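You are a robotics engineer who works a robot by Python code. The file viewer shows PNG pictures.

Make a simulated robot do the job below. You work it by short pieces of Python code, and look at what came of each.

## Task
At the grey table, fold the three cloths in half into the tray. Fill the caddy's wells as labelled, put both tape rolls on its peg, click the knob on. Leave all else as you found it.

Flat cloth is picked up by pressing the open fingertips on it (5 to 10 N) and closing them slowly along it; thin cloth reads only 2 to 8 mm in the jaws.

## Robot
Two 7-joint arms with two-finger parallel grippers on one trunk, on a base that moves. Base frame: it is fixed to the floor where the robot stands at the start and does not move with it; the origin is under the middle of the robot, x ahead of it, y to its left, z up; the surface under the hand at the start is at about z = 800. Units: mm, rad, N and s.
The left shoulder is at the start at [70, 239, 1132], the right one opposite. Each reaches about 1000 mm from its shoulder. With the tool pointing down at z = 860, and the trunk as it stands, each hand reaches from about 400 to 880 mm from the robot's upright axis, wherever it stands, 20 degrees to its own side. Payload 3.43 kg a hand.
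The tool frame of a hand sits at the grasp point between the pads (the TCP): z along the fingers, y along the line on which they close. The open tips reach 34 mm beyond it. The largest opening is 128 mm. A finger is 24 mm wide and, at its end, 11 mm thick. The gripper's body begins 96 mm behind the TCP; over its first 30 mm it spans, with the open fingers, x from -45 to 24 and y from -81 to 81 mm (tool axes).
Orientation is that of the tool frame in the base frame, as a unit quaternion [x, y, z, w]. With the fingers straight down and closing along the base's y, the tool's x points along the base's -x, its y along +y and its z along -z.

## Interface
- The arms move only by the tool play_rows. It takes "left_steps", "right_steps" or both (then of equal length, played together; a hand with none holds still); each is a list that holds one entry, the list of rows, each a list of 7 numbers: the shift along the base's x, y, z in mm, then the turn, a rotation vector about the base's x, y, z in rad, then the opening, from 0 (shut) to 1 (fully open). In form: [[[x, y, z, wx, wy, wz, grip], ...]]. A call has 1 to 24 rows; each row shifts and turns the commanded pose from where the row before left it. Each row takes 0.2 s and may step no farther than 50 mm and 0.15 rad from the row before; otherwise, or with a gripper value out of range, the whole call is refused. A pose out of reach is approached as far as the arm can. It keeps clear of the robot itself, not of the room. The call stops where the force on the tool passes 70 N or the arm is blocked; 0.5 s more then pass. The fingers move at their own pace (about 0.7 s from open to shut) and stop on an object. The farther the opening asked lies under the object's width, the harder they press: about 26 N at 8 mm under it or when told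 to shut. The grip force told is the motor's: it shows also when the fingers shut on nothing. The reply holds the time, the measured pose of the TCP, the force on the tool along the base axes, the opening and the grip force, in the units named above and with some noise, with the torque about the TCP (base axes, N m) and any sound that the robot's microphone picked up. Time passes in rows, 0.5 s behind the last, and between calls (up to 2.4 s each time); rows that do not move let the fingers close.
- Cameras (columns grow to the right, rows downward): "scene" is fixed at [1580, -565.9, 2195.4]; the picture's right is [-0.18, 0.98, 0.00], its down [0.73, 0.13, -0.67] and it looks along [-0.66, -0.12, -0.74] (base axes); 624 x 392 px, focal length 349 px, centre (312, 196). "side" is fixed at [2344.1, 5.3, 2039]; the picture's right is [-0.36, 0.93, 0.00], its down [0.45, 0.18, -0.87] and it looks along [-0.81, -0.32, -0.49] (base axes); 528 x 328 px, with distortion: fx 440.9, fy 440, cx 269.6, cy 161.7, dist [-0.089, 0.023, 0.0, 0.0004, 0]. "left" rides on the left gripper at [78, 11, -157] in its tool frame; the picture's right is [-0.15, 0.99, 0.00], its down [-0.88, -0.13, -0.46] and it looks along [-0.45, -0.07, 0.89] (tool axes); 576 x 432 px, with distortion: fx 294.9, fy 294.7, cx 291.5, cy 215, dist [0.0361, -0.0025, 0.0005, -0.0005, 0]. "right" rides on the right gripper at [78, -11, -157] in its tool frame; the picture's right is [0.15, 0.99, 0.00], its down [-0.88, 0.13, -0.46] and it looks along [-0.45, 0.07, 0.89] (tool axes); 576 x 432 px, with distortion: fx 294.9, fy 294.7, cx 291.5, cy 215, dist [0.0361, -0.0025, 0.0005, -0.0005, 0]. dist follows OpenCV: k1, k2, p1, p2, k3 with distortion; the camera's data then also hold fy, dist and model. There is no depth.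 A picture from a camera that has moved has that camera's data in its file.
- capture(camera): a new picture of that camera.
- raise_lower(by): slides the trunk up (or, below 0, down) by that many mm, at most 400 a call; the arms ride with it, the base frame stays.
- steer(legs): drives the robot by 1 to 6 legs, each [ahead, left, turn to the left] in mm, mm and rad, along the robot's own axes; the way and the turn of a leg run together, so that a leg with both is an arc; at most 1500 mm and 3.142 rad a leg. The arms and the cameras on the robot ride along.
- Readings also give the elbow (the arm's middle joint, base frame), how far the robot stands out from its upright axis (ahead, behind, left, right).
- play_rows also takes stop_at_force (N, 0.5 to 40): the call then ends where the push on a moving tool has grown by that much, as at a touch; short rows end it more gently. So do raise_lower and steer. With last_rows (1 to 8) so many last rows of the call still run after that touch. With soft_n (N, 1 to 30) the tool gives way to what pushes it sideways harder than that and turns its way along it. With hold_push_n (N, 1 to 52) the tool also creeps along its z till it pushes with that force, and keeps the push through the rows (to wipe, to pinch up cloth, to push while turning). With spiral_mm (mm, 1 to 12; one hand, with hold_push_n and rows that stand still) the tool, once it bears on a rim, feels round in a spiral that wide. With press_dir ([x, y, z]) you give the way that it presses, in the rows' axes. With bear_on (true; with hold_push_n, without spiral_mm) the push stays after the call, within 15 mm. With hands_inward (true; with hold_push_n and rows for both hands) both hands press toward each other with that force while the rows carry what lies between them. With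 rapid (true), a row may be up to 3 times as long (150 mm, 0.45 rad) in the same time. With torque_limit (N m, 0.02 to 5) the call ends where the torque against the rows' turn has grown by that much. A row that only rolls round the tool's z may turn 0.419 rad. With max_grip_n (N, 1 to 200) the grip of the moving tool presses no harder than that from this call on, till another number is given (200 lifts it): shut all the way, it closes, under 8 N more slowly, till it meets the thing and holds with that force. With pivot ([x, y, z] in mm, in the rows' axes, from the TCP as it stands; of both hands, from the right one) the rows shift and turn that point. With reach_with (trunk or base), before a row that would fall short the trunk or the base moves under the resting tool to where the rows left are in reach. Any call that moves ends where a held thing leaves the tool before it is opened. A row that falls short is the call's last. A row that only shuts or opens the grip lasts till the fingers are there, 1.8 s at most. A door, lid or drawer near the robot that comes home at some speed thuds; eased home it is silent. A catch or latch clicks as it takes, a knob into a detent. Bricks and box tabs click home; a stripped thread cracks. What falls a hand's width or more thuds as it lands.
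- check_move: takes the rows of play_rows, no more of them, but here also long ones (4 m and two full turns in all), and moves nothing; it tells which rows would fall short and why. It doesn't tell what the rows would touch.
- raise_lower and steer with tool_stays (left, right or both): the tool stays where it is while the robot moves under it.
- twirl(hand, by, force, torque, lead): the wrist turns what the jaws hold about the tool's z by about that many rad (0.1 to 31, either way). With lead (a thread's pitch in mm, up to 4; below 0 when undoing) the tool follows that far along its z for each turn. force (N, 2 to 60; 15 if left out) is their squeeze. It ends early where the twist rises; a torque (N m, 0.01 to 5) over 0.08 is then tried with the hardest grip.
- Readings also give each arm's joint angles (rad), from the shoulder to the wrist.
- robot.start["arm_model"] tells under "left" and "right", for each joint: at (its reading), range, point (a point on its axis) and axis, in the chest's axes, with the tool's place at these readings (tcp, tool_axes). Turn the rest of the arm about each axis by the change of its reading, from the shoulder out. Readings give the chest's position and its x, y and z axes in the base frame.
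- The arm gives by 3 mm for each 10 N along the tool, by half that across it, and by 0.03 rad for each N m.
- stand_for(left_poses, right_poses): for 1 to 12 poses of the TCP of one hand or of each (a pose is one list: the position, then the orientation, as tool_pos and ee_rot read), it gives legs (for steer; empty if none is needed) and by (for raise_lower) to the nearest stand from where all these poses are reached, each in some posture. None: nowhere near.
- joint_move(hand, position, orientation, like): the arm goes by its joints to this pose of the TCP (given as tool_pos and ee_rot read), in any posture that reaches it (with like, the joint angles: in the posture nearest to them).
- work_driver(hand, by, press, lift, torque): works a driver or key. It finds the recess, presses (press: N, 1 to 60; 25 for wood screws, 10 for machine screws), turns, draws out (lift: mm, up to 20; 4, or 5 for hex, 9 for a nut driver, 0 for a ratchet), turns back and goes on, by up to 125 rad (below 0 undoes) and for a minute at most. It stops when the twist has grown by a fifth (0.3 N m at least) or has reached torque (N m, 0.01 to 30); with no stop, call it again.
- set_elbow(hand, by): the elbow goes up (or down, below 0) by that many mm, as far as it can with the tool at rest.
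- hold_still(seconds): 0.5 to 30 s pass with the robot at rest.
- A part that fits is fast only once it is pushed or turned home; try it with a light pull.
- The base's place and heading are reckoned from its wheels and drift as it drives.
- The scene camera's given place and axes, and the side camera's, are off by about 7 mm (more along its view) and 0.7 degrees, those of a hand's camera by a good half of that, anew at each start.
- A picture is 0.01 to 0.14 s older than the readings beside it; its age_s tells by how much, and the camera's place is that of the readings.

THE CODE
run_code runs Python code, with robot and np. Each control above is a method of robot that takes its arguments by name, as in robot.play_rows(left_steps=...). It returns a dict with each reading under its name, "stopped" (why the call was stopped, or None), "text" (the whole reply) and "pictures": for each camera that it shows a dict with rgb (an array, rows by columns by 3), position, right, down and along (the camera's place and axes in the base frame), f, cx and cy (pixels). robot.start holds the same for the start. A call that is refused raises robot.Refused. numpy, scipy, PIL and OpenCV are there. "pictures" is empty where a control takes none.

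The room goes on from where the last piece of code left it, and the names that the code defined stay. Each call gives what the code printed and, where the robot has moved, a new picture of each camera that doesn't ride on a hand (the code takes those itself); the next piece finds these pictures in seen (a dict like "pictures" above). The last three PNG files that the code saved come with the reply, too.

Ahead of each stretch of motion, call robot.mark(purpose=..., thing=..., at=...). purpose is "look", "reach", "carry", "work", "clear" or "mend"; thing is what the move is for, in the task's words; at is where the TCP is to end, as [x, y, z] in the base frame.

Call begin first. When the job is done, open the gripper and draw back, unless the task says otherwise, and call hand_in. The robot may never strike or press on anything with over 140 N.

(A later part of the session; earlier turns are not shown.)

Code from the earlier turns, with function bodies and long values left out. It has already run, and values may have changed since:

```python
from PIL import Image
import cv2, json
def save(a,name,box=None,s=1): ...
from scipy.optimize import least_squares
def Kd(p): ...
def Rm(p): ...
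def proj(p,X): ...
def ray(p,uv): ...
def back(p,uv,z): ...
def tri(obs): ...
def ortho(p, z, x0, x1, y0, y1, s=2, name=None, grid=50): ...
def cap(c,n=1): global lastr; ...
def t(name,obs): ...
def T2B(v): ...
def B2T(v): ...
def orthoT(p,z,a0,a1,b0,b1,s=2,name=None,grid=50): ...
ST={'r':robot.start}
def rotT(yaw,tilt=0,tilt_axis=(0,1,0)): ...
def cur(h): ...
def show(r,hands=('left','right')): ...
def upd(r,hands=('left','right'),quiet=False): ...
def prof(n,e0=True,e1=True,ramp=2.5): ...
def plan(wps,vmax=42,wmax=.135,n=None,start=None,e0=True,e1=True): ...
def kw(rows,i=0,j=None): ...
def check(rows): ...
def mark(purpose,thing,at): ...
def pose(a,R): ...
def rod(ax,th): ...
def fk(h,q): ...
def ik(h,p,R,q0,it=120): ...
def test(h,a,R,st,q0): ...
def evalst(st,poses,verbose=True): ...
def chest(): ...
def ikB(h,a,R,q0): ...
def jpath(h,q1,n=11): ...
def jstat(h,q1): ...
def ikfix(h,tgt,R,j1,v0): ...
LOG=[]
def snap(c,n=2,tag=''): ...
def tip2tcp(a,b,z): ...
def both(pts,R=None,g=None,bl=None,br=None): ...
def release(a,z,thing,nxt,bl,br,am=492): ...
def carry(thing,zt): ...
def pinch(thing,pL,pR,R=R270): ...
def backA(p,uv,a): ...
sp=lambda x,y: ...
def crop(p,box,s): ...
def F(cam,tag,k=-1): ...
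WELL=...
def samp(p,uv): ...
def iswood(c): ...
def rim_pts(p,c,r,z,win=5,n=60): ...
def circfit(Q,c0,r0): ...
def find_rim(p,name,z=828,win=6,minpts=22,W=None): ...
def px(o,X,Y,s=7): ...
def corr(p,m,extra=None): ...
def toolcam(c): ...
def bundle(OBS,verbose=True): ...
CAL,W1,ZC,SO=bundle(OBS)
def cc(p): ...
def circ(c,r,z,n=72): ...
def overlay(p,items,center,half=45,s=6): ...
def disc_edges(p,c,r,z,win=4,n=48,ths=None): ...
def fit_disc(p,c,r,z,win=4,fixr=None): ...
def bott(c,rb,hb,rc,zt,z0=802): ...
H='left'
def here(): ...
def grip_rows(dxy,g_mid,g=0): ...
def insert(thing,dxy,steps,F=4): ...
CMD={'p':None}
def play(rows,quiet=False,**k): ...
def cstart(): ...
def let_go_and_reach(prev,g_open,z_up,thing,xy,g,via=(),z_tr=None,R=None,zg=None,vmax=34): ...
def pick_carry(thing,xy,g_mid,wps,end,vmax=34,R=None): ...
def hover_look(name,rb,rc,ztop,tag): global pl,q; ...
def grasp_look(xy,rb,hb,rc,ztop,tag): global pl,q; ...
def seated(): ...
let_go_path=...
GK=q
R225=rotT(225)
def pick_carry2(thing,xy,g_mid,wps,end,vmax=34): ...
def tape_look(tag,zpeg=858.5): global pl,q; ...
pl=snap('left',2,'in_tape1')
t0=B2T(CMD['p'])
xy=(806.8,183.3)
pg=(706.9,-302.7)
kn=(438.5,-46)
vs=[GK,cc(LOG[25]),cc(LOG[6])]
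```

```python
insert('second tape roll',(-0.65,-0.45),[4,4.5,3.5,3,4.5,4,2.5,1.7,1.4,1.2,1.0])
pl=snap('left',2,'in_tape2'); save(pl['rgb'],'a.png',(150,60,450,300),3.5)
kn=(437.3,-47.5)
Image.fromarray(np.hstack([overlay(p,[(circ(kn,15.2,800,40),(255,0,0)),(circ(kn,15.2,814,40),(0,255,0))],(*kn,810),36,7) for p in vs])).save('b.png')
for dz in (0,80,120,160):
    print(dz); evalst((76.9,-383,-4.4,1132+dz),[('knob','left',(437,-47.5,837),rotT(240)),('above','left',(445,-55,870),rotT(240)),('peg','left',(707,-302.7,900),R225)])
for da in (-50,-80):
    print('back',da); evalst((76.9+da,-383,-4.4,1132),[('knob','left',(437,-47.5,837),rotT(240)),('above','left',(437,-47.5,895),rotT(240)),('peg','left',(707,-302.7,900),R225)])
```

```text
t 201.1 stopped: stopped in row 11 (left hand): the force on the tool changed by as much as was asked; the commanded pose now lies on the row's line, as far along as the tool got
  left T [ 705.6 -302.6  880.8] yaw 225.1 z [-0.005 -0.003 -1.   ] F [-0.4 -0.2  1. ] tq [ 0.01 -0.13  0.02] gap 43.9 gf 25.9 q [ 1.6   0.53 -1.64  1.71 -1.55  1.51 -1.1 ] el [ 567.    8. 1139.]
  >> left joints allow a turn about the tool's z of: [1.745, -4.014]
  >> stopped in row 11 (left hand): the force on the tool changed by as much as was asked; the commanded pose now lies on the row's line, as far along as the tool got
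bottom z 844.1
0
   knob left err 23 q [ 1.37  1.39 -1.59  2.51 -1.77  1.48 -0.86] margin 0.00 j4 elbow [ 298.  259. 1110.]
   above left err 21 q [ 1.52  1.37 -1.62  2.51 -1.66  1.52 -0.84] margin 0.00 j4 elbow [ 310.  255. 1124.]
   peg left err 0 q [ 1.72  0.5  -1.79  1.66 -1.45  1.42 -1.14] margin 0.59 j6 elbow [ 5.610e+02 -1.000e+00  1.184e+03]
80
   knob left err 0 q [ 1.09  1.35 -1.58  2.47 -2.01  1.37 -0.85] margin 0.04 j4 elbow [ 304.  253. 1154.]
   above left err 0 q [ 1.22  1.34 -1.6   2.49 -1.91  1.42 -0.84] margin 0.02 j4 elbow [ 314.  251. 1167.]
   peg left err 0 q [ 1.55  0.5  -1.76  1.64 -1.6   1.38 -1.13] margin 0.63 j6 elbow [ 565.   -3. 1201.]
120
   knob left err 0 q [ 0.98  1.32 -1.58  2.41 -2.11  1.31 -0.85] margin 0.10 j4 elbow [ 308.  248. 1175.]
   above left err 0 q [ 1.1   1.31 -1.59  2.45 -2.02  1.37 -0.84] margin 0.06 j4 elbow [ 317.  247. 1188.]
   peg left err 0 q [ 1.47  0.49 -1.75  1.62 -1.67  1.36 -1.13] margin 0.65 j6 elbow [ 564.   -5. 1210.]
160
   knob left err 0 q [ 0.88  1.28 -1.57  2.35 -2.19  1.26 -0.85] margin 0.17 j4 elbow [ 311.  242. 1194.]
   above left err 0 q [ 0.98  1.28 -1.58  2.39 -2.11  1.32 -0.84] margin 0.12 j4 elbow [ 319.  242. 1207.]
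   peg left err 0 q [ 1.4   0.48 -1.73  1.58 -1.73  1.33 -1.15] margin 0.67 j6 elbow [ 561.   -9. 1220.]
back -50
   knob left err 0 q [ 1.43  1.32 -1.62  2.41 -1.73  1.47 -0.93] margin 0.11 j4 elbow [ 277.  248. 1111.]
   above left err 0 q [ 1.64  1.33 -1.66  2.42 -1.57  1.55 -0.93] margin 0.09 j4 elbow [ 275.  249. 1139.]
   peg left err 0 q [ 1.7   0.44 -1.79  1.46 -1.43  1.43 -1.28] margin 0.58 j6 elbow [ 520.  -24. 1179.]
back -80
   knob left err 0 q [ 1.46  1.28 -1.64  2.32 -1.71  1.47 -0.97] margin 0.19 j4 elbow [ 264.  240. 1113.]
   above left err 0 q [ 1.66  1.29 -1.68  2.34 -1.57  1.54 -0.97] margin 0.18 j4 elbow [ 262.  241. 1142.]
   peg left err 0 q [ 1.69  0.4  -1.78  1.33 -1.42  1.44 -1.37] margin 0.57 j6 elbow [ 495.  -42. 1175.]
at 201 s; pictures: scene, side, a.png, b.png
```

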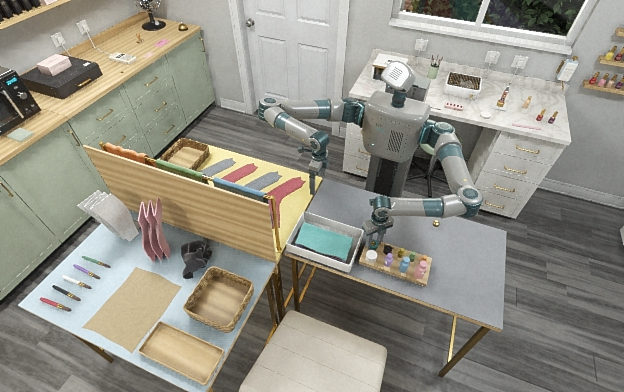

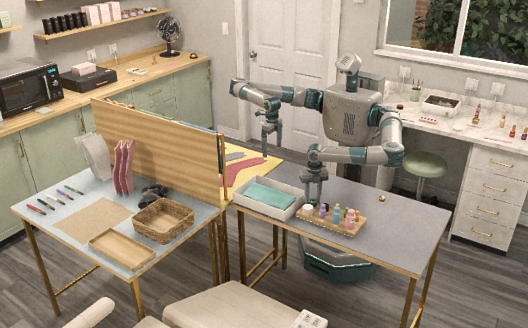

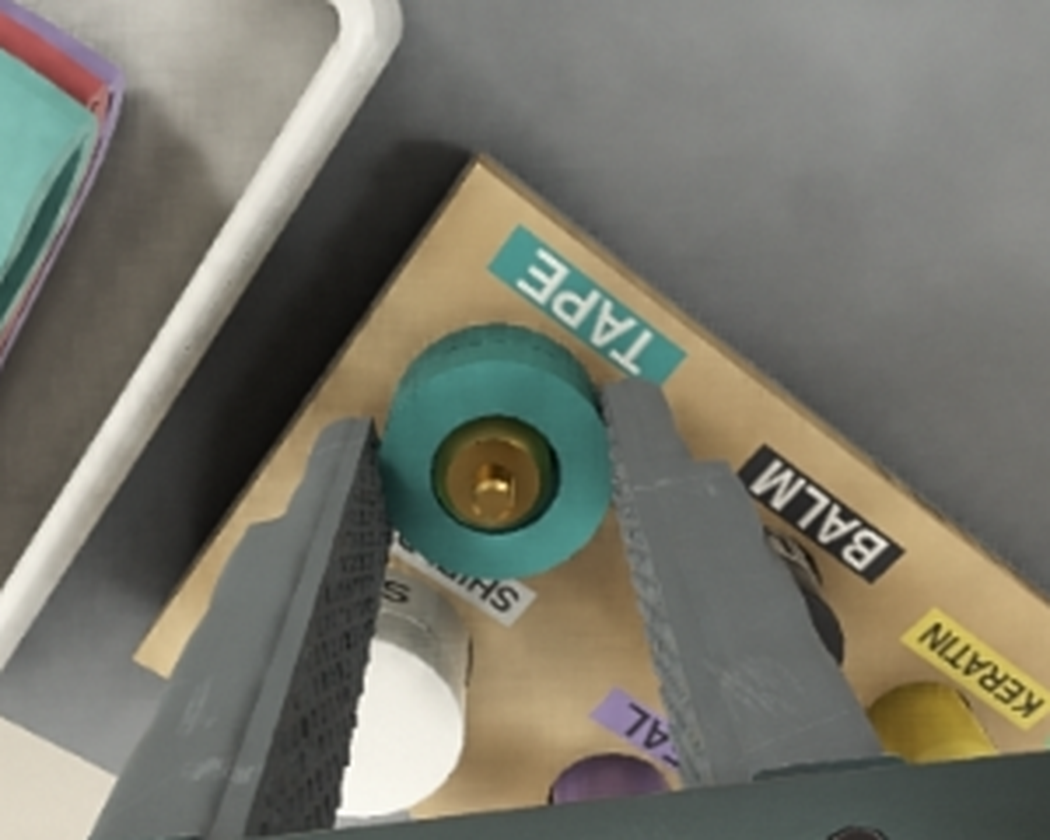

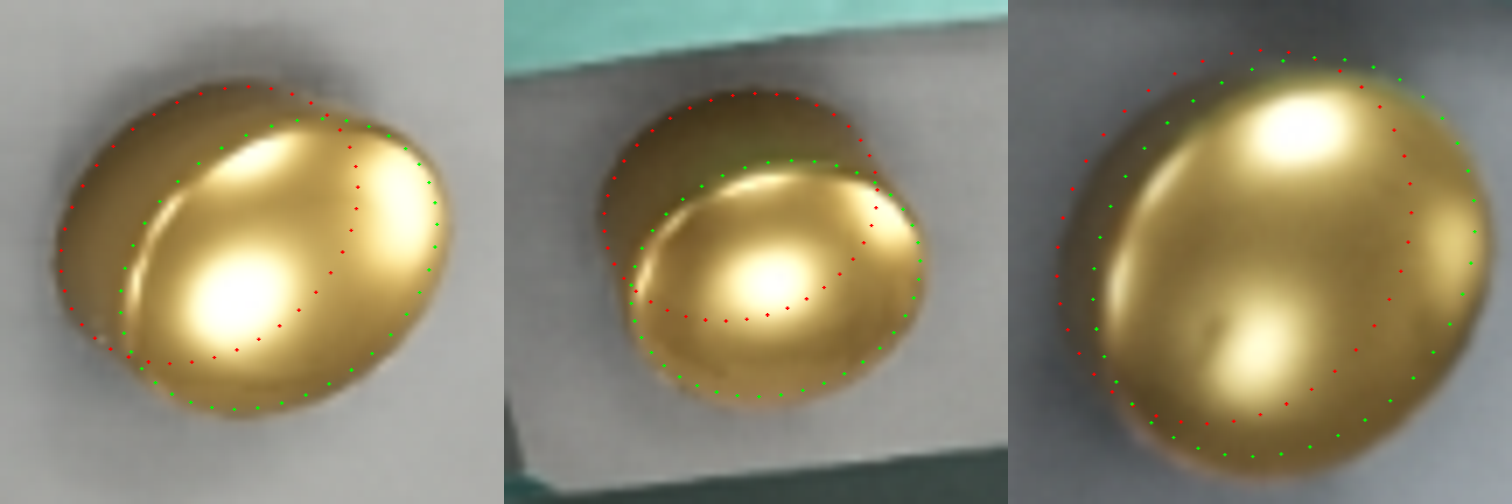

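```python
t0=here()
mark('clear','second tape roll',(t0[0],t0[1],t0[2]+130))
play({H:np.array([[0,0,0,0,0,0,54/128]])},quiet=True)
r=robot.raise_lower(by=130); upd(r); CMD['p']=cur(H)[0]; ST['stand']=2
pl=snap('left',3,'raised'); pr=snap('right',3,'raised')
save(np.hstack([pl['rgb'],pr['rgb']]),'a.png',None,1.4)
q=cc(pl)
for n in WELL:
    h=find_rim(q,n,ZC,4,12)
    if h: print(' ',n,h[0].round(2),len(h[1]),(h[0][:2]-WELL[n][:2]).round(2))
print('flat',fit_disc(q,pg,8.9,859,1.6),'tape',fit_disc(q,pg,23,856,2))
kn=(437.3,-47.5)
rows=plan({H:[((600,-190,955),R225,48),((480,-85,895),R225,46),((443,-52,866),R225,46),((*kn,852),R225,46),((*kn,837.3),R225,46)]},vmax=36,start=cstart()); rc=check(rows)
```

```text
t 204.0 stopped: None
  left T [ 705.9 -302.5 1009.4] yaw 225.0 z [-0.006 -0.001 -1.   ] F [ 0.8 -0.2  0.3] tq [0.02 0.13 0.02] gap 54.1 gf 0.1 q [ 1.6   0.53 -1.64  1.71 -1.55  1.51 -1.1 ] el [ 567.    8. 1268.]
  right T [ 544.7 -640.1 1119.8] yaw 269.9 z [ 0.003 -0.003 -1.   ] F [-0.8  0.2  0.9] tq [-0.05 -0.14  0.01] gap 127.9 gf 0.1 q [ 1.87  0.85 -1.65  2.18  1.81 -1.58 -0.31] el [ 403. -949. 1348.]
flat (array([ 707.95447264, -301.83531648,   10.64869136]), np.float64(0.5416666666666666)) tape (array([ 706.50279546, -302.78408449,   23.01032597]), np.float64(0.875))
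14 rows: every row is in reach
at 204 s; pictures: scene, side, a.png
```

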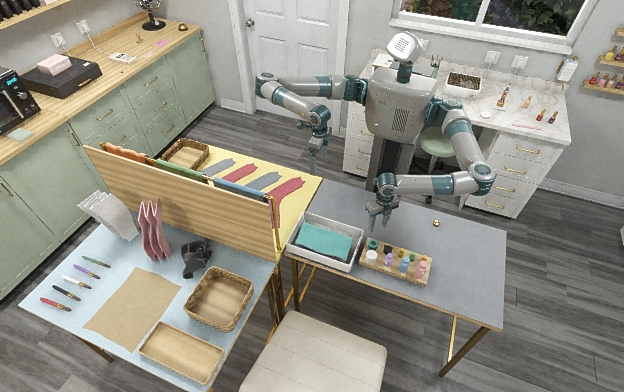

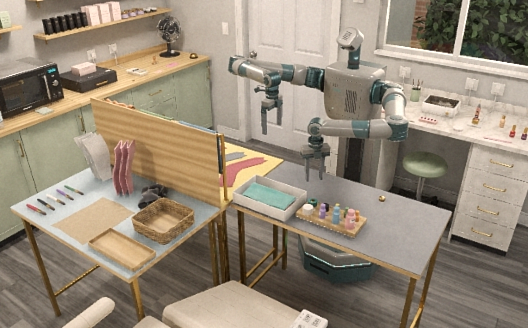

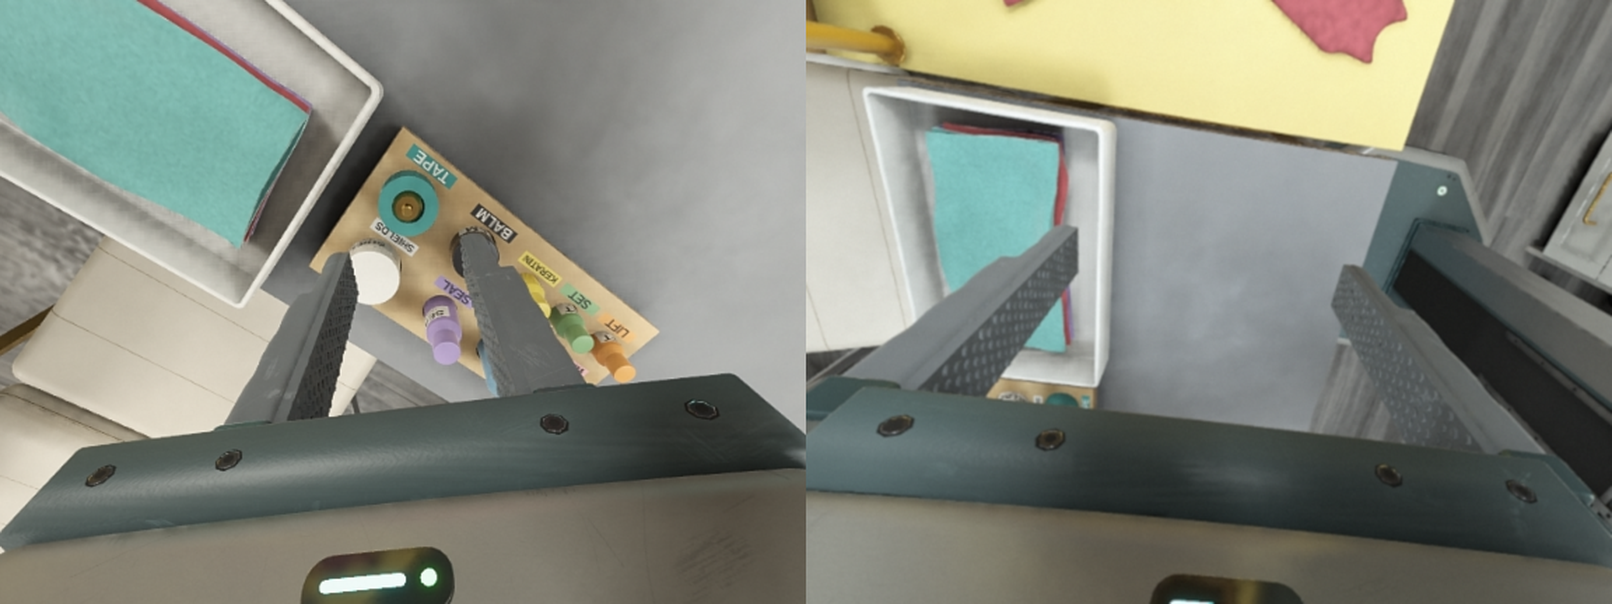

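```python
mark('reach','knob',(*kn,837.3))
play(rows)
pl=snap('left',4,'g_knob'); q=cc(pl); QK=q
def arc_fit(p,c,r,z,ang0,half,win=2.5,fixr=None):
    c=np.array(c,float); ths=np.radians(np.linspace(ang0-half,ang0+half,41))
    for wi in (win,1.5):
        U,st=disc_edges(p,c,r,z,wi,ths=ths); Q=B2T(back(p,U,z))
        if fixr:
            s=least_squares(lambda v:np.hypot(Q[:,0]-v[0],Q[:,1]-v[1])-fixr,c,loss='cauchy',f_scale=.25); c=s.x; res=s.fun; r=fixr
        else:
            v,res=circfit(Q,c,r); c=v[:2]; r=v[2]
    return np.r_[c,r].round(2),round((np.abs(res)<.4).mean(),2)
print('bottom arc',arc_fit(q,kn,15.8,800,225,75),arc_fit(q,kn,15.8,800,225,75,fixr=15.9),'top arc',arc_fit(q,kn,15.8,815,45,100))
Image.fromarray(np.hstack([overlay(q,[(circ(kn,15.9,800,50),(255,0,0)),(circ(kn,15.9,815,50),(0,255,0))],(*kn,810),48,7.5),overlay(q,[],(*kn,810),48,7.5)])).save('a.png')
```

```text
t 208.2 stopped: None
  left T [437.8 -48.  838.3] yaw 225.0 z [ 0.005 -0.002 -1.   ] F [-0.2 -0.2  0.2] tq [ 0.03 -0.03  0.  ] gap 46.8 gf 0.0 q [ 1.24  1.31 -1.91  2.43 -2.15  1.22 -1.05] el [ 325.  245. 1206.]
  >> left joints allow a turn about the tool's z of: [1.92, -4.014]
bottom arc (array([437.61, -48.32,  15.79]), np.float64(0.85)) (array([437.71, -48.19,  15.9 ]), np.float64(0.85)) top arc (array([437.9 , -47.48,  15.08]), np.float64(0.68))
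at 208 s; pictures: scene, side, a.png
```

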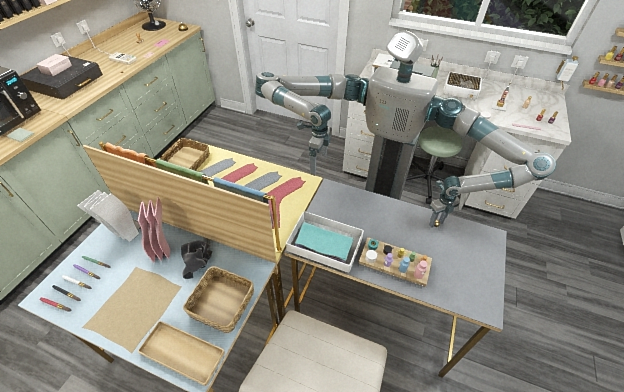

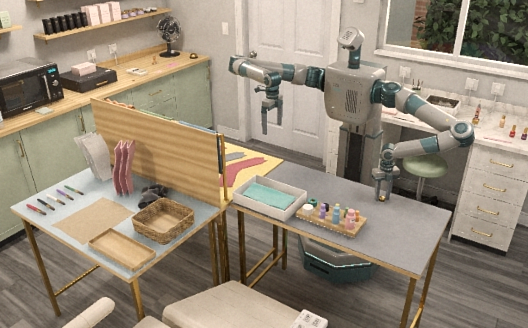

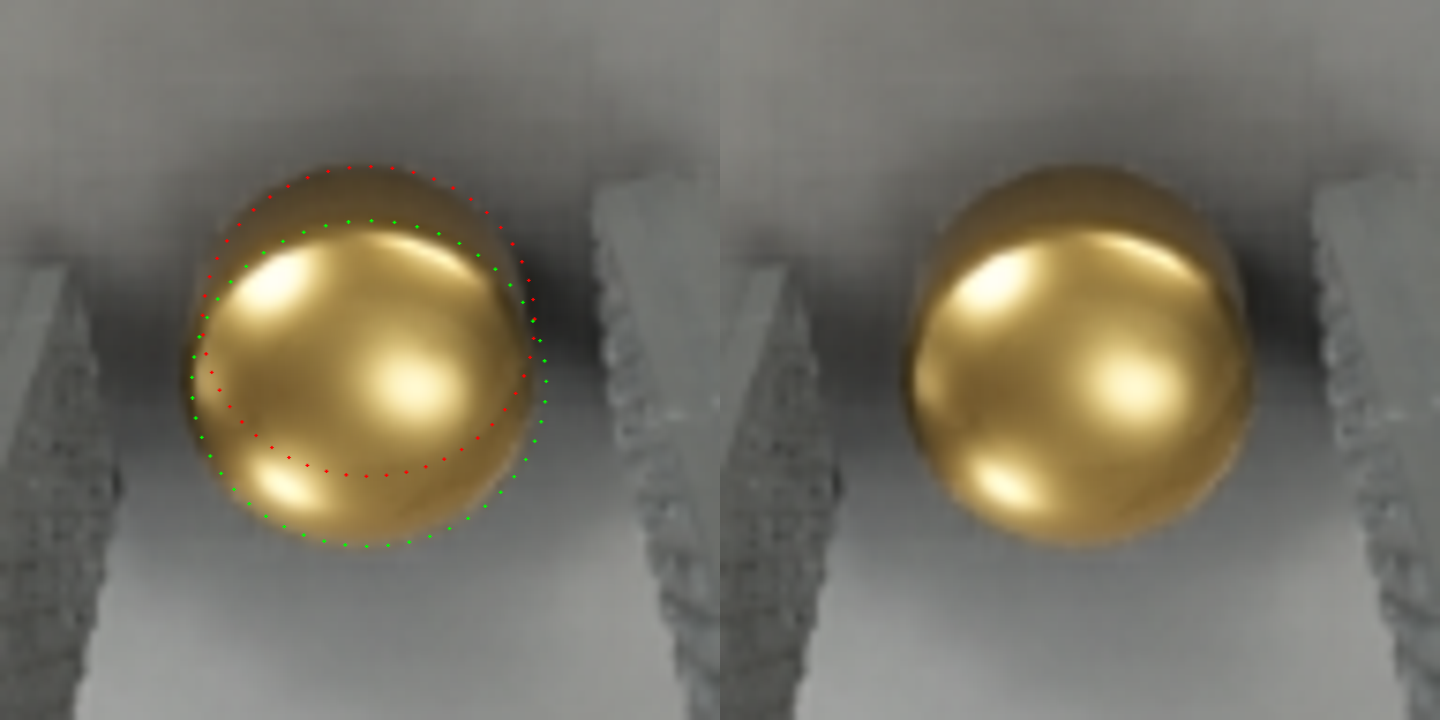

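```python
pg=(707.0,-302.8)
pick_carry2('knob',(437.7,-48.1),40,[((440,-50,852),R225),((480,-88,890),R225),((640,-240,930),R225),((700,-296,928),R225),((*pg,918),R225),((*pg,909.5),R225)],(*pg,897),vmax=34)
pl=snap('left',4,'h_knob'); q=cc(pl); t0=here(); dz=t0[2]-ST['grasp'][2]; print('cmd',B2T(CMD['p']).round(2),'bottom',800+dz)
kb=arc_fit(q,t0[:2],15.9,800+dz,225,75,fixr=15.9); print('knob bottom',kb,arc_fit(q,t0[:2],15.9,800+dz,225,75),'top arc',arc_fit(q,t0[:2],15.3,815+dz,45,100))
def reg(pa,pb,box):
    A=orthoT(pa,ZC,*box,5,None,0).astype(np.float32); B=orthoT(pb,ZC,*box,5,None,0).astype(np.float32)
    g=lambda I:(lambda J:(J-J.mean())/J.std())(I[...,0])
    Wm=np.eye(2,3,dtype=np.float32); cc_,Wm=cv2.findTransformECC(g(A),g(B),Wm,cv2.MOTION_TRANSLATION,(3,200,1e-6),None,3)
    return np.array([-Wm[1,2]/5,-Wm[0,2]/5]).round(2),round(cc_,3)
box=(658,682,-335,-275)
for t_ in('h_black','in_black','in_white','h_tape1','in_tape1','h_tape2','in_tape2','raised'):
    p=cc(F('left',t_)); d,s=reg(p,q,box); f=fit_disc(p,pg,8.9,859,1.4)
    print(t_,'label shift',d,s,'peg there',f[0].round(2),round(f[1],2),'-> peg now',(f[0][:2]+d).round(2))
Image.fromarray(np.hstack([overlay(q,[(circ(kb[0],15.9,800+dz,50),(255,0,0)),(circ(kb[0],15.9,815+dz,50),(0,255,0)),(circ(pg,23,856,50),(0,0,255))],(*pg,868),48,7.5),cv2.resize(pl['rgb'],(960,720))])).save('a.png')
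```

```text
14 every row is in reach
t 209.1 stopped: None
  left T [437.8 -48.  838.3] yaw 225.0 z [ 0.002 -0.004 -1.   ] F [ 0.  -0.1  0.5] tq [0.01 0.   0.  ] gap 30.9 gf 26.2 q [ 1.24  1.31 -1.91  2.42 -2.15  1.22 -1.05] el [ 325.  245. 1206.]
  >> left joints allow a turn about the tool's z of: [1.92, -4.014]
t 213.0 stopped: None
  left T [ 707.  -303.3  910.5] yaw 225.1 z [ 0.004  0.002 -1.   ] F [ 0.2 -0.9  0.3] tq [0.15 0.03 0.01] gap 30.9 gf 26.0 q [ 1.46  0.51 -1.7   1.67 -1.69  1.4  -1.1 ] el [5.66e+02 1.00e+00 1.21e+03]
  >> left joints allow a turn about the tool's z of: [1.745, -4.189]
cmd [ 707.07 -303.07  910.  ] bottom 872.2
knob bottom (array([ 706.1 , -304.25,   15.9 ]), np.float64(0.68)) (array([ 705.66, -304.34,   15.61]), np.float64(0.63)) top arc (array([ 707.36, -302.56,   14.15]), np.float64(0.73))
h_black label shift [ 0.42 -0.64] 0.932 peg there [ 706.78 -302.51    8.87] 1.0 -> peg now [ 707.2  -303.15]
in_black label shift [ 0.44 -0.46] 0.931 peg there [ 706.72 -302.67    8.87] 1.0 -> peg now [ 707.16 -303.13]
in_white label shift [ 0.61 -0.7 ] 0.933 peg there [ 706.81 -302.68    9.06] 0.98 -> peg now [ 707.42 -303.38]
h_tape1 label shift [-0.06 -0.21] 0.981 peg there [ 707.06 -303.05    8.99] 0.67 -> peg now [ 707.   -303.26]
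in_tape1 label shift [ 0.11 -0.14] 0.953 peg there [ 707.71 -302.7     9.5 ] 0.73 -> peg now [ 707.82 -302.84]
h_tape2 label shift [-0.13 -0.13] 0.99 peg there [ 706.82 -303.41    9.26] 0.62 -> peg now [ 706.69 -303.54]
in_tape2 label shift [0.13 0.01] 0.976 peg there [ 707.86 -304.51   10.49] 0.58 -> peg now [ 707.99 -304.5 ]
raised label shift [-0.13 -0.17] 0.983 peg there [ 707.91 -301.85   10.6 ] 0.58 -> peg now [ 707.78 -302.02]
at 213 s; pictures: scene, side, a.png
```

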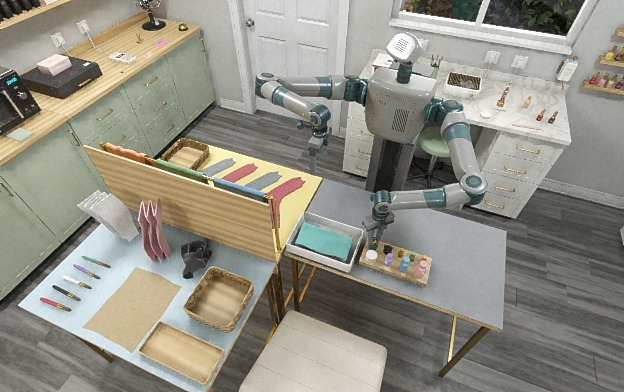

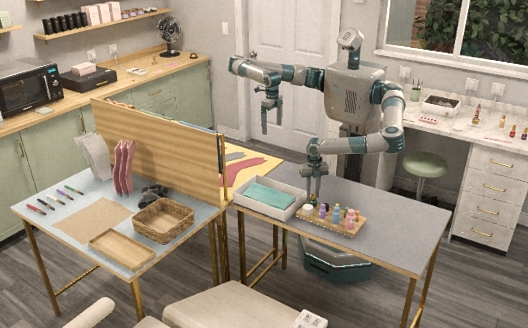

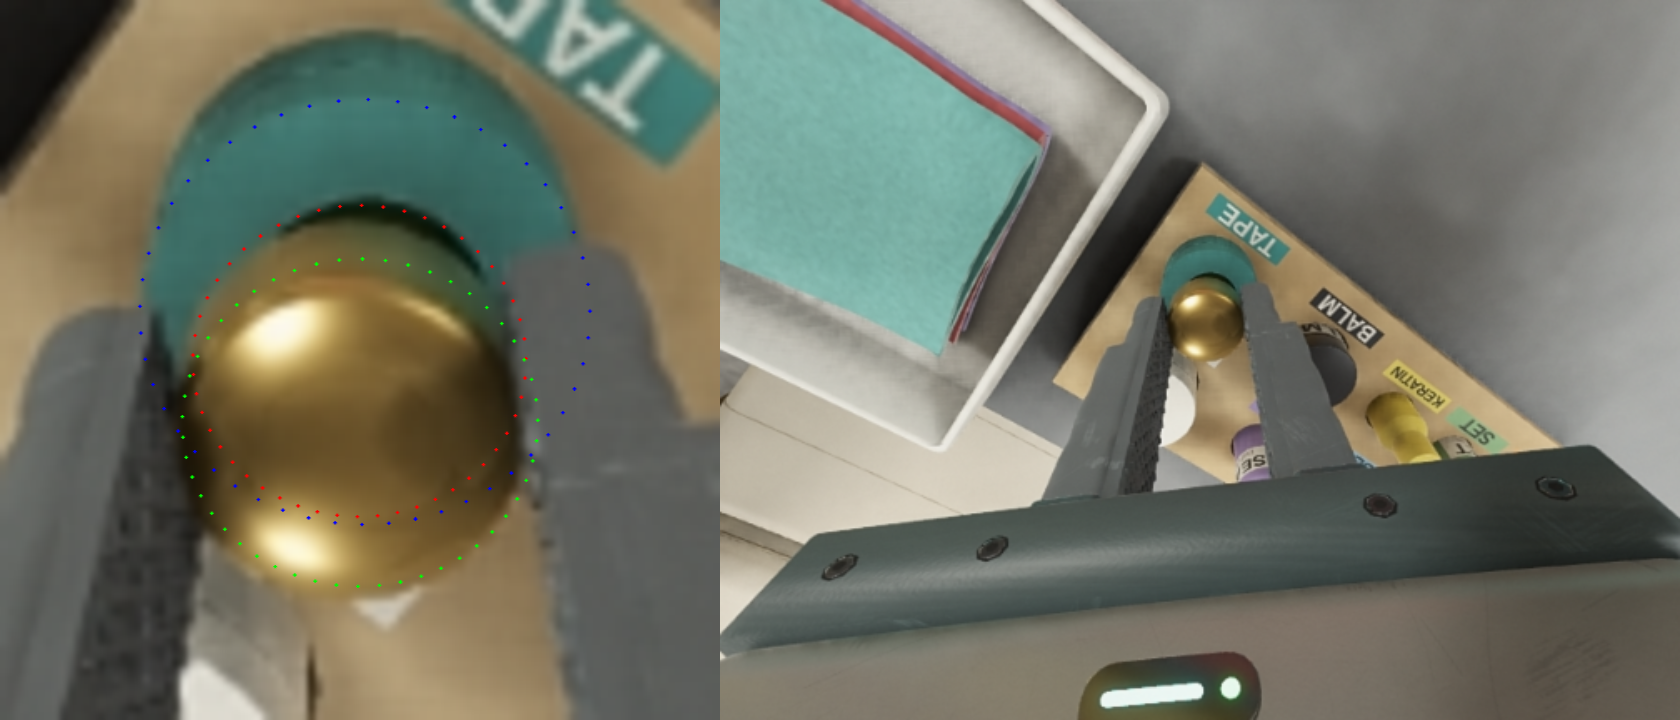

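```python
t0=here(); d=T2B((-0.15,0.1,0)); rows=np.array([[0,0,-s,0,0,0,0] for s in [2,2,1.5,1.5,1.5,1.5,1.5,1.2,1.2,1.2]],float); rows[0,:2]=d[:2]
mark('work','knob',(*pg,897))
r=play({H:rows},stop_at_force=4); print('bottom z',round(800+here()[2]-ST['grasp'][2],1))
pl=snap('left',2,'touch_knob'); save(pl['rgb'],'a.png',(200,110,400,270),5)
```

```text
t 215.5 stopped: stopped in row 10 (left hand): the force on the tool changed by as much as was asked; the commanded pose now lies on the row's line, as far along as the tool got
  left T [ 706.4 -303.2  898.6] yaw 225.1 z [ 0.004  0.002 -1.   ] F [ 0.9 -0.5  1. ] tq [0.1  0.13 0.01] gap 30.9 gf 25.8 q [ 1.44  0.51 -1.7   1.66 -1.71  1.39 -1.1 ] el [5.660e+02 1.000e+00 1.203e+03]
  >> left joints allow a turn about the tool's z of: [1.745, -4.189]
  >> stopped in row 10 (left hand): the force on the tool changed by as much as was asked; the commanded pose now lies on the row's line, as far along as the tool got
bottom z 860.3
at 216 s; pictures: scene, side, a.png
```

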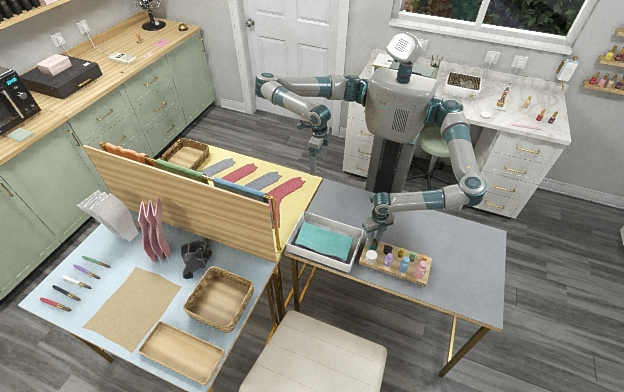

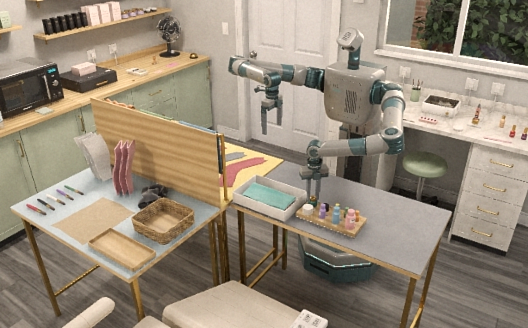

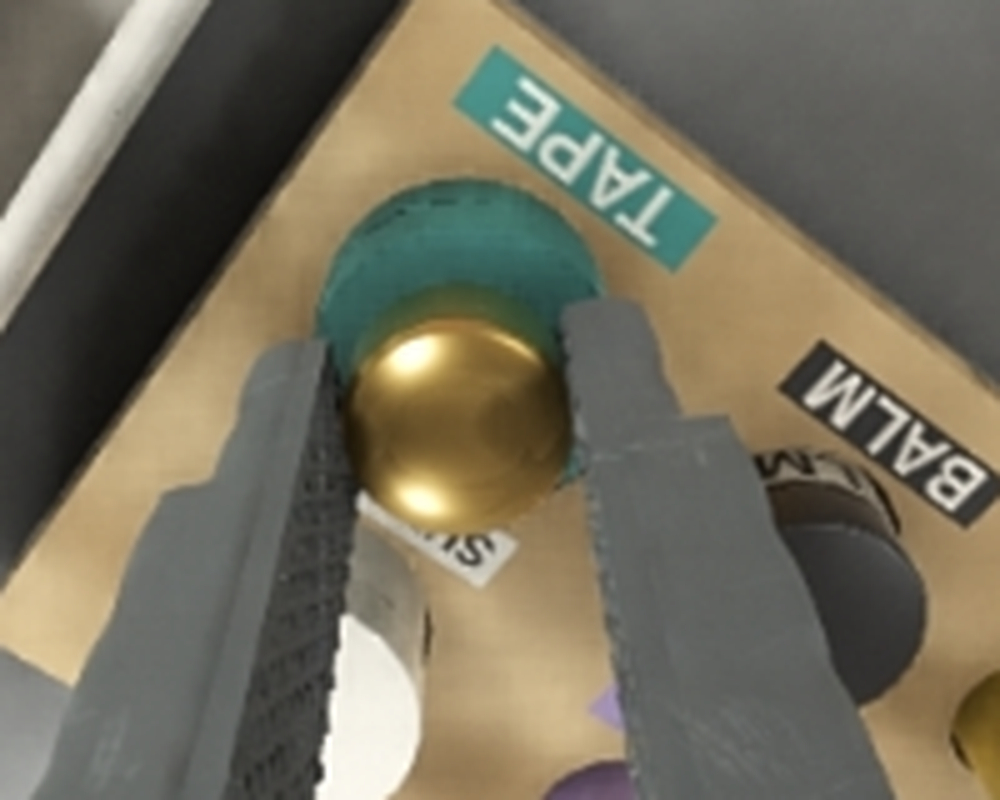

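```python
mark('work','knob',(*pg,896.5))
r=play({H:np.zeros((6,7))},hold_push_n=20); print(r['text']); print('bottom z',round(800+here()[2]-ST['grasp'][2],1))
pl=snap('left',2,'press_knob'); save(pl['rgb'],'a.png',(200,110,400,270),5)
```

```text
t 217.1 stopped: None
  left T [ 706.6 -303.1  893.5] yaw 225.0 z [ 0.005  0.003 -1.   ] F [-1.4  1.7 14.6] tq [ 0.09  0.11 -0.02] gap 30.9 gf 26.0 q [ 1.43  0.5  -1.71  1.65 -1.72  1.38 -1.11] el [ 5.66e+02 -1.00e+00  1.20e+03]
  >> left joints allow a turn about the tool's z of: [1.745, -4.189]
time: 217.1
left_tool_pos: [628.1, -443.4, 893.5]
left_ee_rot: [-0.284, 0.959, 0.0, 0.003]
left_ft_force: [-1.0, 2.0, 14.6]
left_mean force: [-0.78, 1.3, 12.72]
left_wrist_torque: [0.11, 0.09, -0.02]
left_finger_gap: 30.9
left_grip_force: 26.0
left_joint angles: [1.433, 0.504, -1.707, 1.651, -1.717, 1.379, -1.11]
left_elbow: [553.0, -119.0, 1200.0]
right_tool_pos: [398.8, -739.3, 1120.0]
right_ee_rot: [-0.629, 0.778, -0.002, 0.0]
right_ft_force: [-0.8, 0.2, 0.6]
right_mean force: [-0.64, -0.06, 0.42]
right_wrist_torque: [-0.03, -0.15, 0.0]
right_finger_gap: 127.9
right_grip_force: 0.1
right_joint angles: [1.871, 0.846, -1.646, 2.18, 1.812, -1.581, -0.318]
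right_elbow: [198.0, -1012.0, 1346.0]
left joints allow a turn about the tool's z of: [1.745, -4.189]
trunk travel left (down, up): [-738.0, 202.0]
robot x, y, heading: [-4.4, -390.4, -0.285]
stands out: [680.0, 300.0, 490.0, 610.0]
chest position: [1.2, -393.9, 1257.2]
chest axes: [[0.9601, -0.2798, -0.0027], [0.2798, 0.9601, 0.0006], [0.0025, -0.0013, 1.0]]
bottom z 855.2
at 217 s; pictures: scene, side, a.png
```

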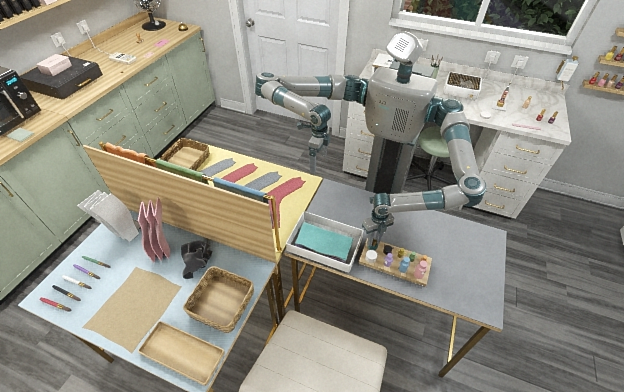

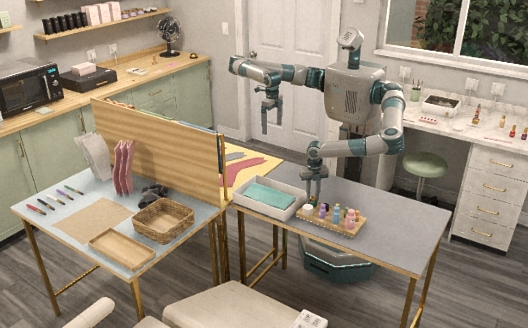

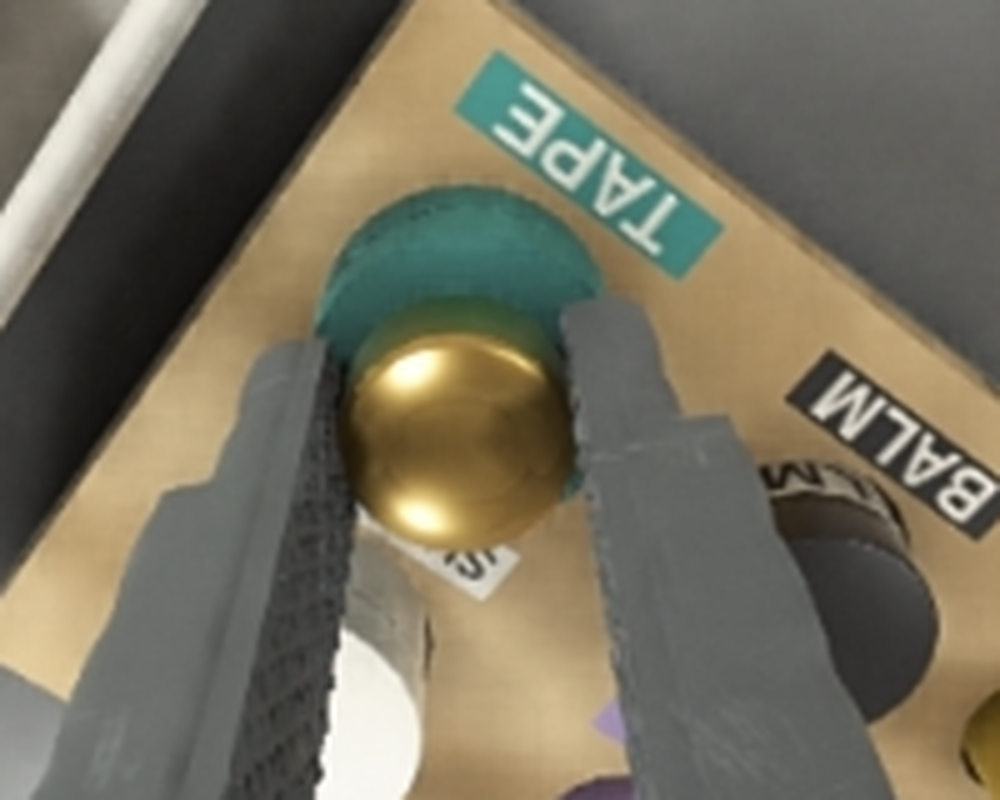

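```python
for t_ in('touch_knob','press_knob'):
    p=cc(F('left',t_)); print(t_,[ (z,arc_fit(p,(707.2,-303.2),15.3,z,45,70,fixr=15.3)) for z in (873,875,877)])
mark('work','knob',(707.1,-303.2,912))
d=T2B((0.5,-0.1,0))
rows=np.array([[0,0,0,0,0,0,40/128],[0,0,10,0,0,0,40/128],[d[0],d[1],13,0,0,0,40/128],[0,0,5,0,0,0,40/128]])
play({H:rows})
pl=snap('left',4,'free_knob'); q=cc(pl)
print([(z,arc_fit(q,(707.2,-303.2),15.3,z,45,70,fixr=15.3)) for z in (873,875,877)])
Image.fromarray(np.hstack([overlay(q,[(circ((707.2,-303.2),15.9,860.3,50),(255,0,0)),(circ((707.2,-303.2),15.9,875.3,50),(0,255,0))],(*pg,868),48,7.5),overlay(q,[],(*pg,868),48,7.5)])).save('a.png')
```

```text
touch_knob [(873, (array([ 708.78, -302.62,   15.3 ]), np.float64(0.59))), (875, (array([ 707.96, -302.81,   15.3 ]), np.float64(0.46))), (877, (array([ 707.09, -303.56,   15.3 ]), np.float64(0.46)))]
press_knob [(873, (array([ 706.27, -302.11,   15.3 ]), np.float64(0.41))), (875, (array([ 707.88, -303.31,   15.3 ]), np.float64(0.76))), (877, (array([ 708.39, -304.44,   15.3 ]), np.float64(0.49)))]
t 218.6 stopped: None
  left T [ 707.5 -303.   914.2] yaw 225.0 z [-0.004 -0.    -1.   ] F [-0.3 -0.1  0.2] tq [ 0.01 -0.06  0.  ] gap 39.8 gf 0.0 q [ 1.46  0.51 -1.69  1.66 -1.68  1.41 -1.11] el [ 566.    2. 1211.]
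  >> left joints allow a turn about the tool's z of: [1.745, -4.189]
[(873, (array([ 706.65, -302.71,   15.3 ]), np.float64(0.37))), (875, (array([ 708.14, -303.06,   15.3 ]), np.float64(0.61))), (877, (array([ 708.84, -304.11,   15.3 ]), np.float64(0.51)))]
at 219 s; pictures: scene, side, a.png
```

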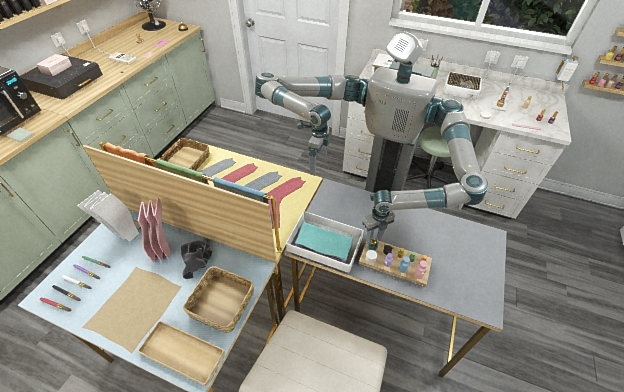

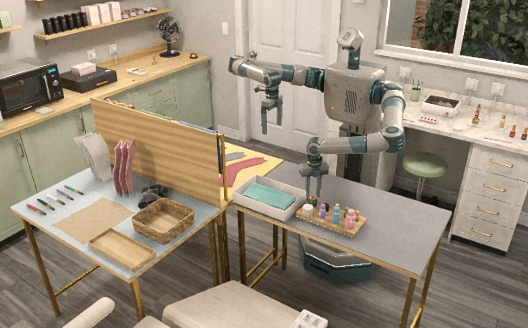

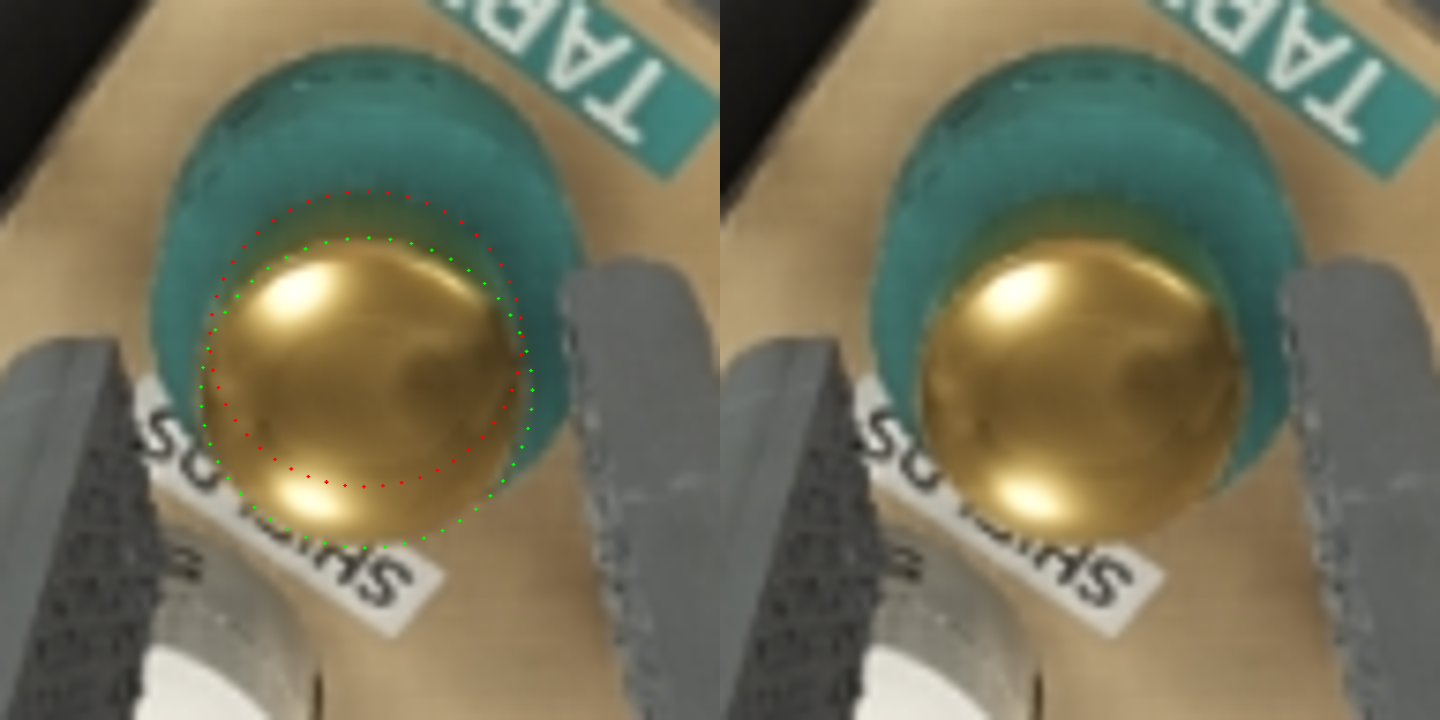

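```python
mark('work','knob',(707.2,-303.2,911))
play({H:np.array([[0,0,5.5,0,0,0,38/128],[0,0,0,0,0,0,0]])})
r=play({H:np.zeros((8,7))},hold_push_n=30)
print([l for l in r['text'].split('\n') if 'mean force' in l or 'sound' in l.lower() or 'click' in l.lower()],'tips z',here()[2]-34)
pl=snap('left',3,'press2'); save(pl['rgb'],'a.png',(200,110,400,270),5)
```

```text
t 219.2 stopped: None
  left T [ 707.2 -303.1  919.9] yaw 225.0 z [-0.004 -0.    -1.   ] F [ 0.2 -0.5  0. ] tq [ 0.07  0.02 -0.01] gap 0.0 gf 20.5 q [ 1.47  0.51 -1.69  1.67 -1.68  1.42 -1.11] el [ 567.    2. 1214.]
  >> left joints allow a turn about the tool's z of: [1.745, -4.189]
t 221.1 stopped: None
  left T [ 706.9 -302.9  913.4] yaw 225.1 z [-0.001  0.002 -1.   ] F [-5.   4.5 30.2] tq [0.15 0.2  0.03] gap 0.0 gf 20.4 q [ 1.46  0.51 -1.69  1.66 -1.69  1.41 -1.12] el [ 566.   -0. 1209.]
  >> left joints allow a turn about the tool's z of: [1.745, -4.189]
  >> heard: snap
['left_mean force: [-2.64, 2.91, 19.74]', 'right_mean force: [-0.31, -0.01, 0.22]'] tips z 879.3999999999999
at 221 s; pictures: scene, side, a.png
```

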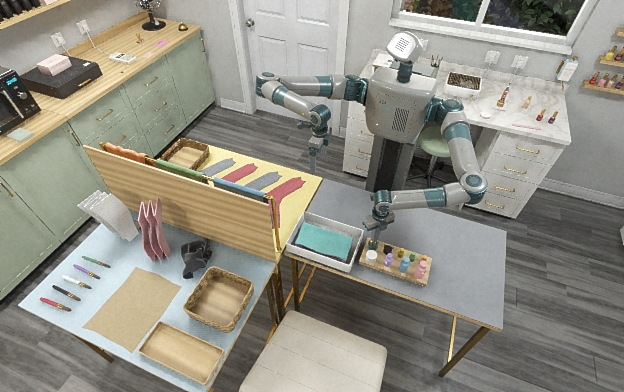

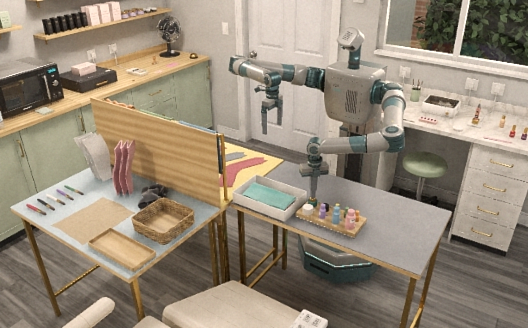

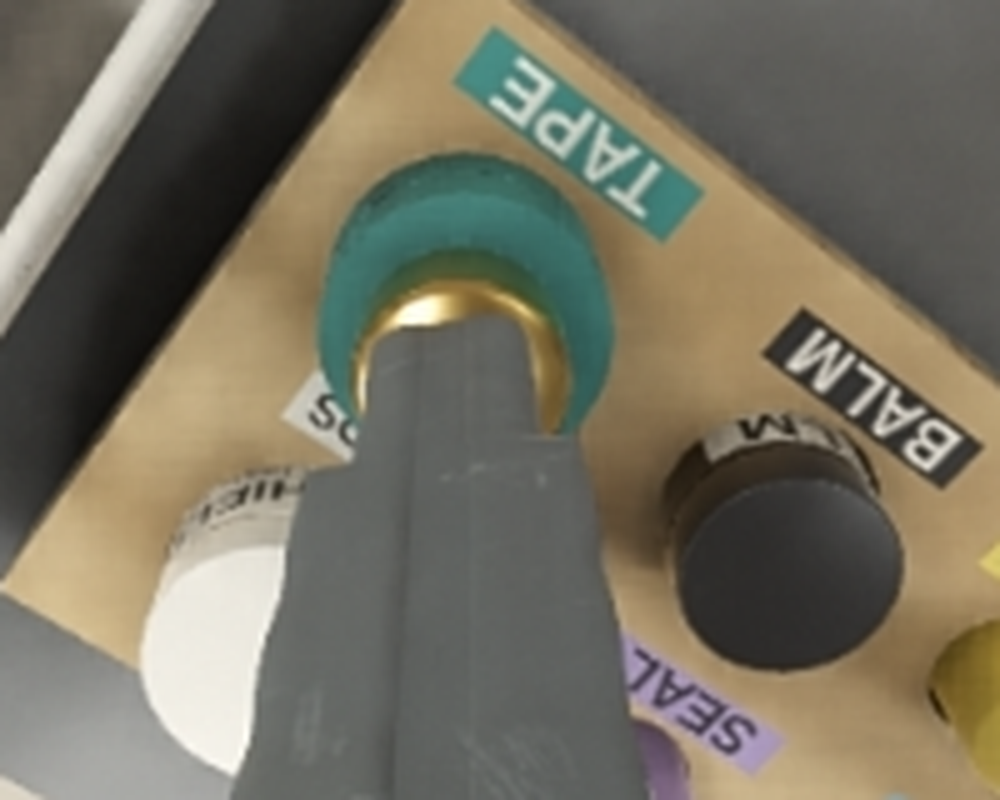

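```python
mark('reach','knob',(707.1,-303.2,897))
play({H:np.array([[0,0,8,0,0,0,0],[0,0,5,0,0,0,0],[0,0,0,0,0,0,42/128]])},quiet=True)
CMD['p']=cur(H)[0]; print(here().round(1),ST['r']['left_finger_gap'])
rows=plan({H:[((707.2,-303.2,897.3),R225,42)]},vmax=12,start=cstart())
play({H:np.vstack([rows[H],[[0,0,0,0,0,0,0]]])})
z0=here()[2]
mark('work','knob',(707.2,-303.2,z0+1.5))
r=play({H:np.array([[0,0,.5,0,0,0,0]]*6)},stop_at_force=3.5); print('rose',round(here()[2]-z0,2))
pl=snap('left',3,'pull'); save(pl['rgb'],'a.png',(200,110,400,270),5)
```

```text
[ 707.3 -303.1  912.2] 42.1
t 224.1 stopped: None
  left T [ 706.9 -302.3  897. ] yaw 225.0 z [-0.004 -0.002 -1.   ] F [-1.4  1.8  0.7] tq [ 0.13 -0.02 -0.01] gap 30.7 gf 25.8 q [ 1.44  0.51 -1.7   1.65 -1.71  1.39 -1.12] el [5.65e+02 1.00e+00 1.20e+03]
  >> left joints allow a turn about the tool's z of: [1.745, -4.189]
t 225.8 stopped: stopped in row 6 (left hand): the force on the tool changed by as much as was asked; the commanded pose now lies on the row's line, as far along as the tool got
  left T [ 706.9 -302.3  897. ] yaw 225.0 z [-0.004 -0.002 -1.   ] F [-0.6  1.1  0.8] tq [0.17 0.02 0.  ] gap 30.7 gf 26.3 q [ 1.43  0.51 -1.7   1.66 -1.71  1.39 -1.12] el [5.65e+02 1.00e+00 1.20e+03]
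  >> left joints allow a turn about the tool's z of: [1.745, -4.189]
  >> stopped in row 6 (left hand): the force on the tool changed by as much as was asked; the commanded pose now lies on the row's line, as far along as the tool got
rose 0.0
at 226 s; pictures: scene, side, a.png
```

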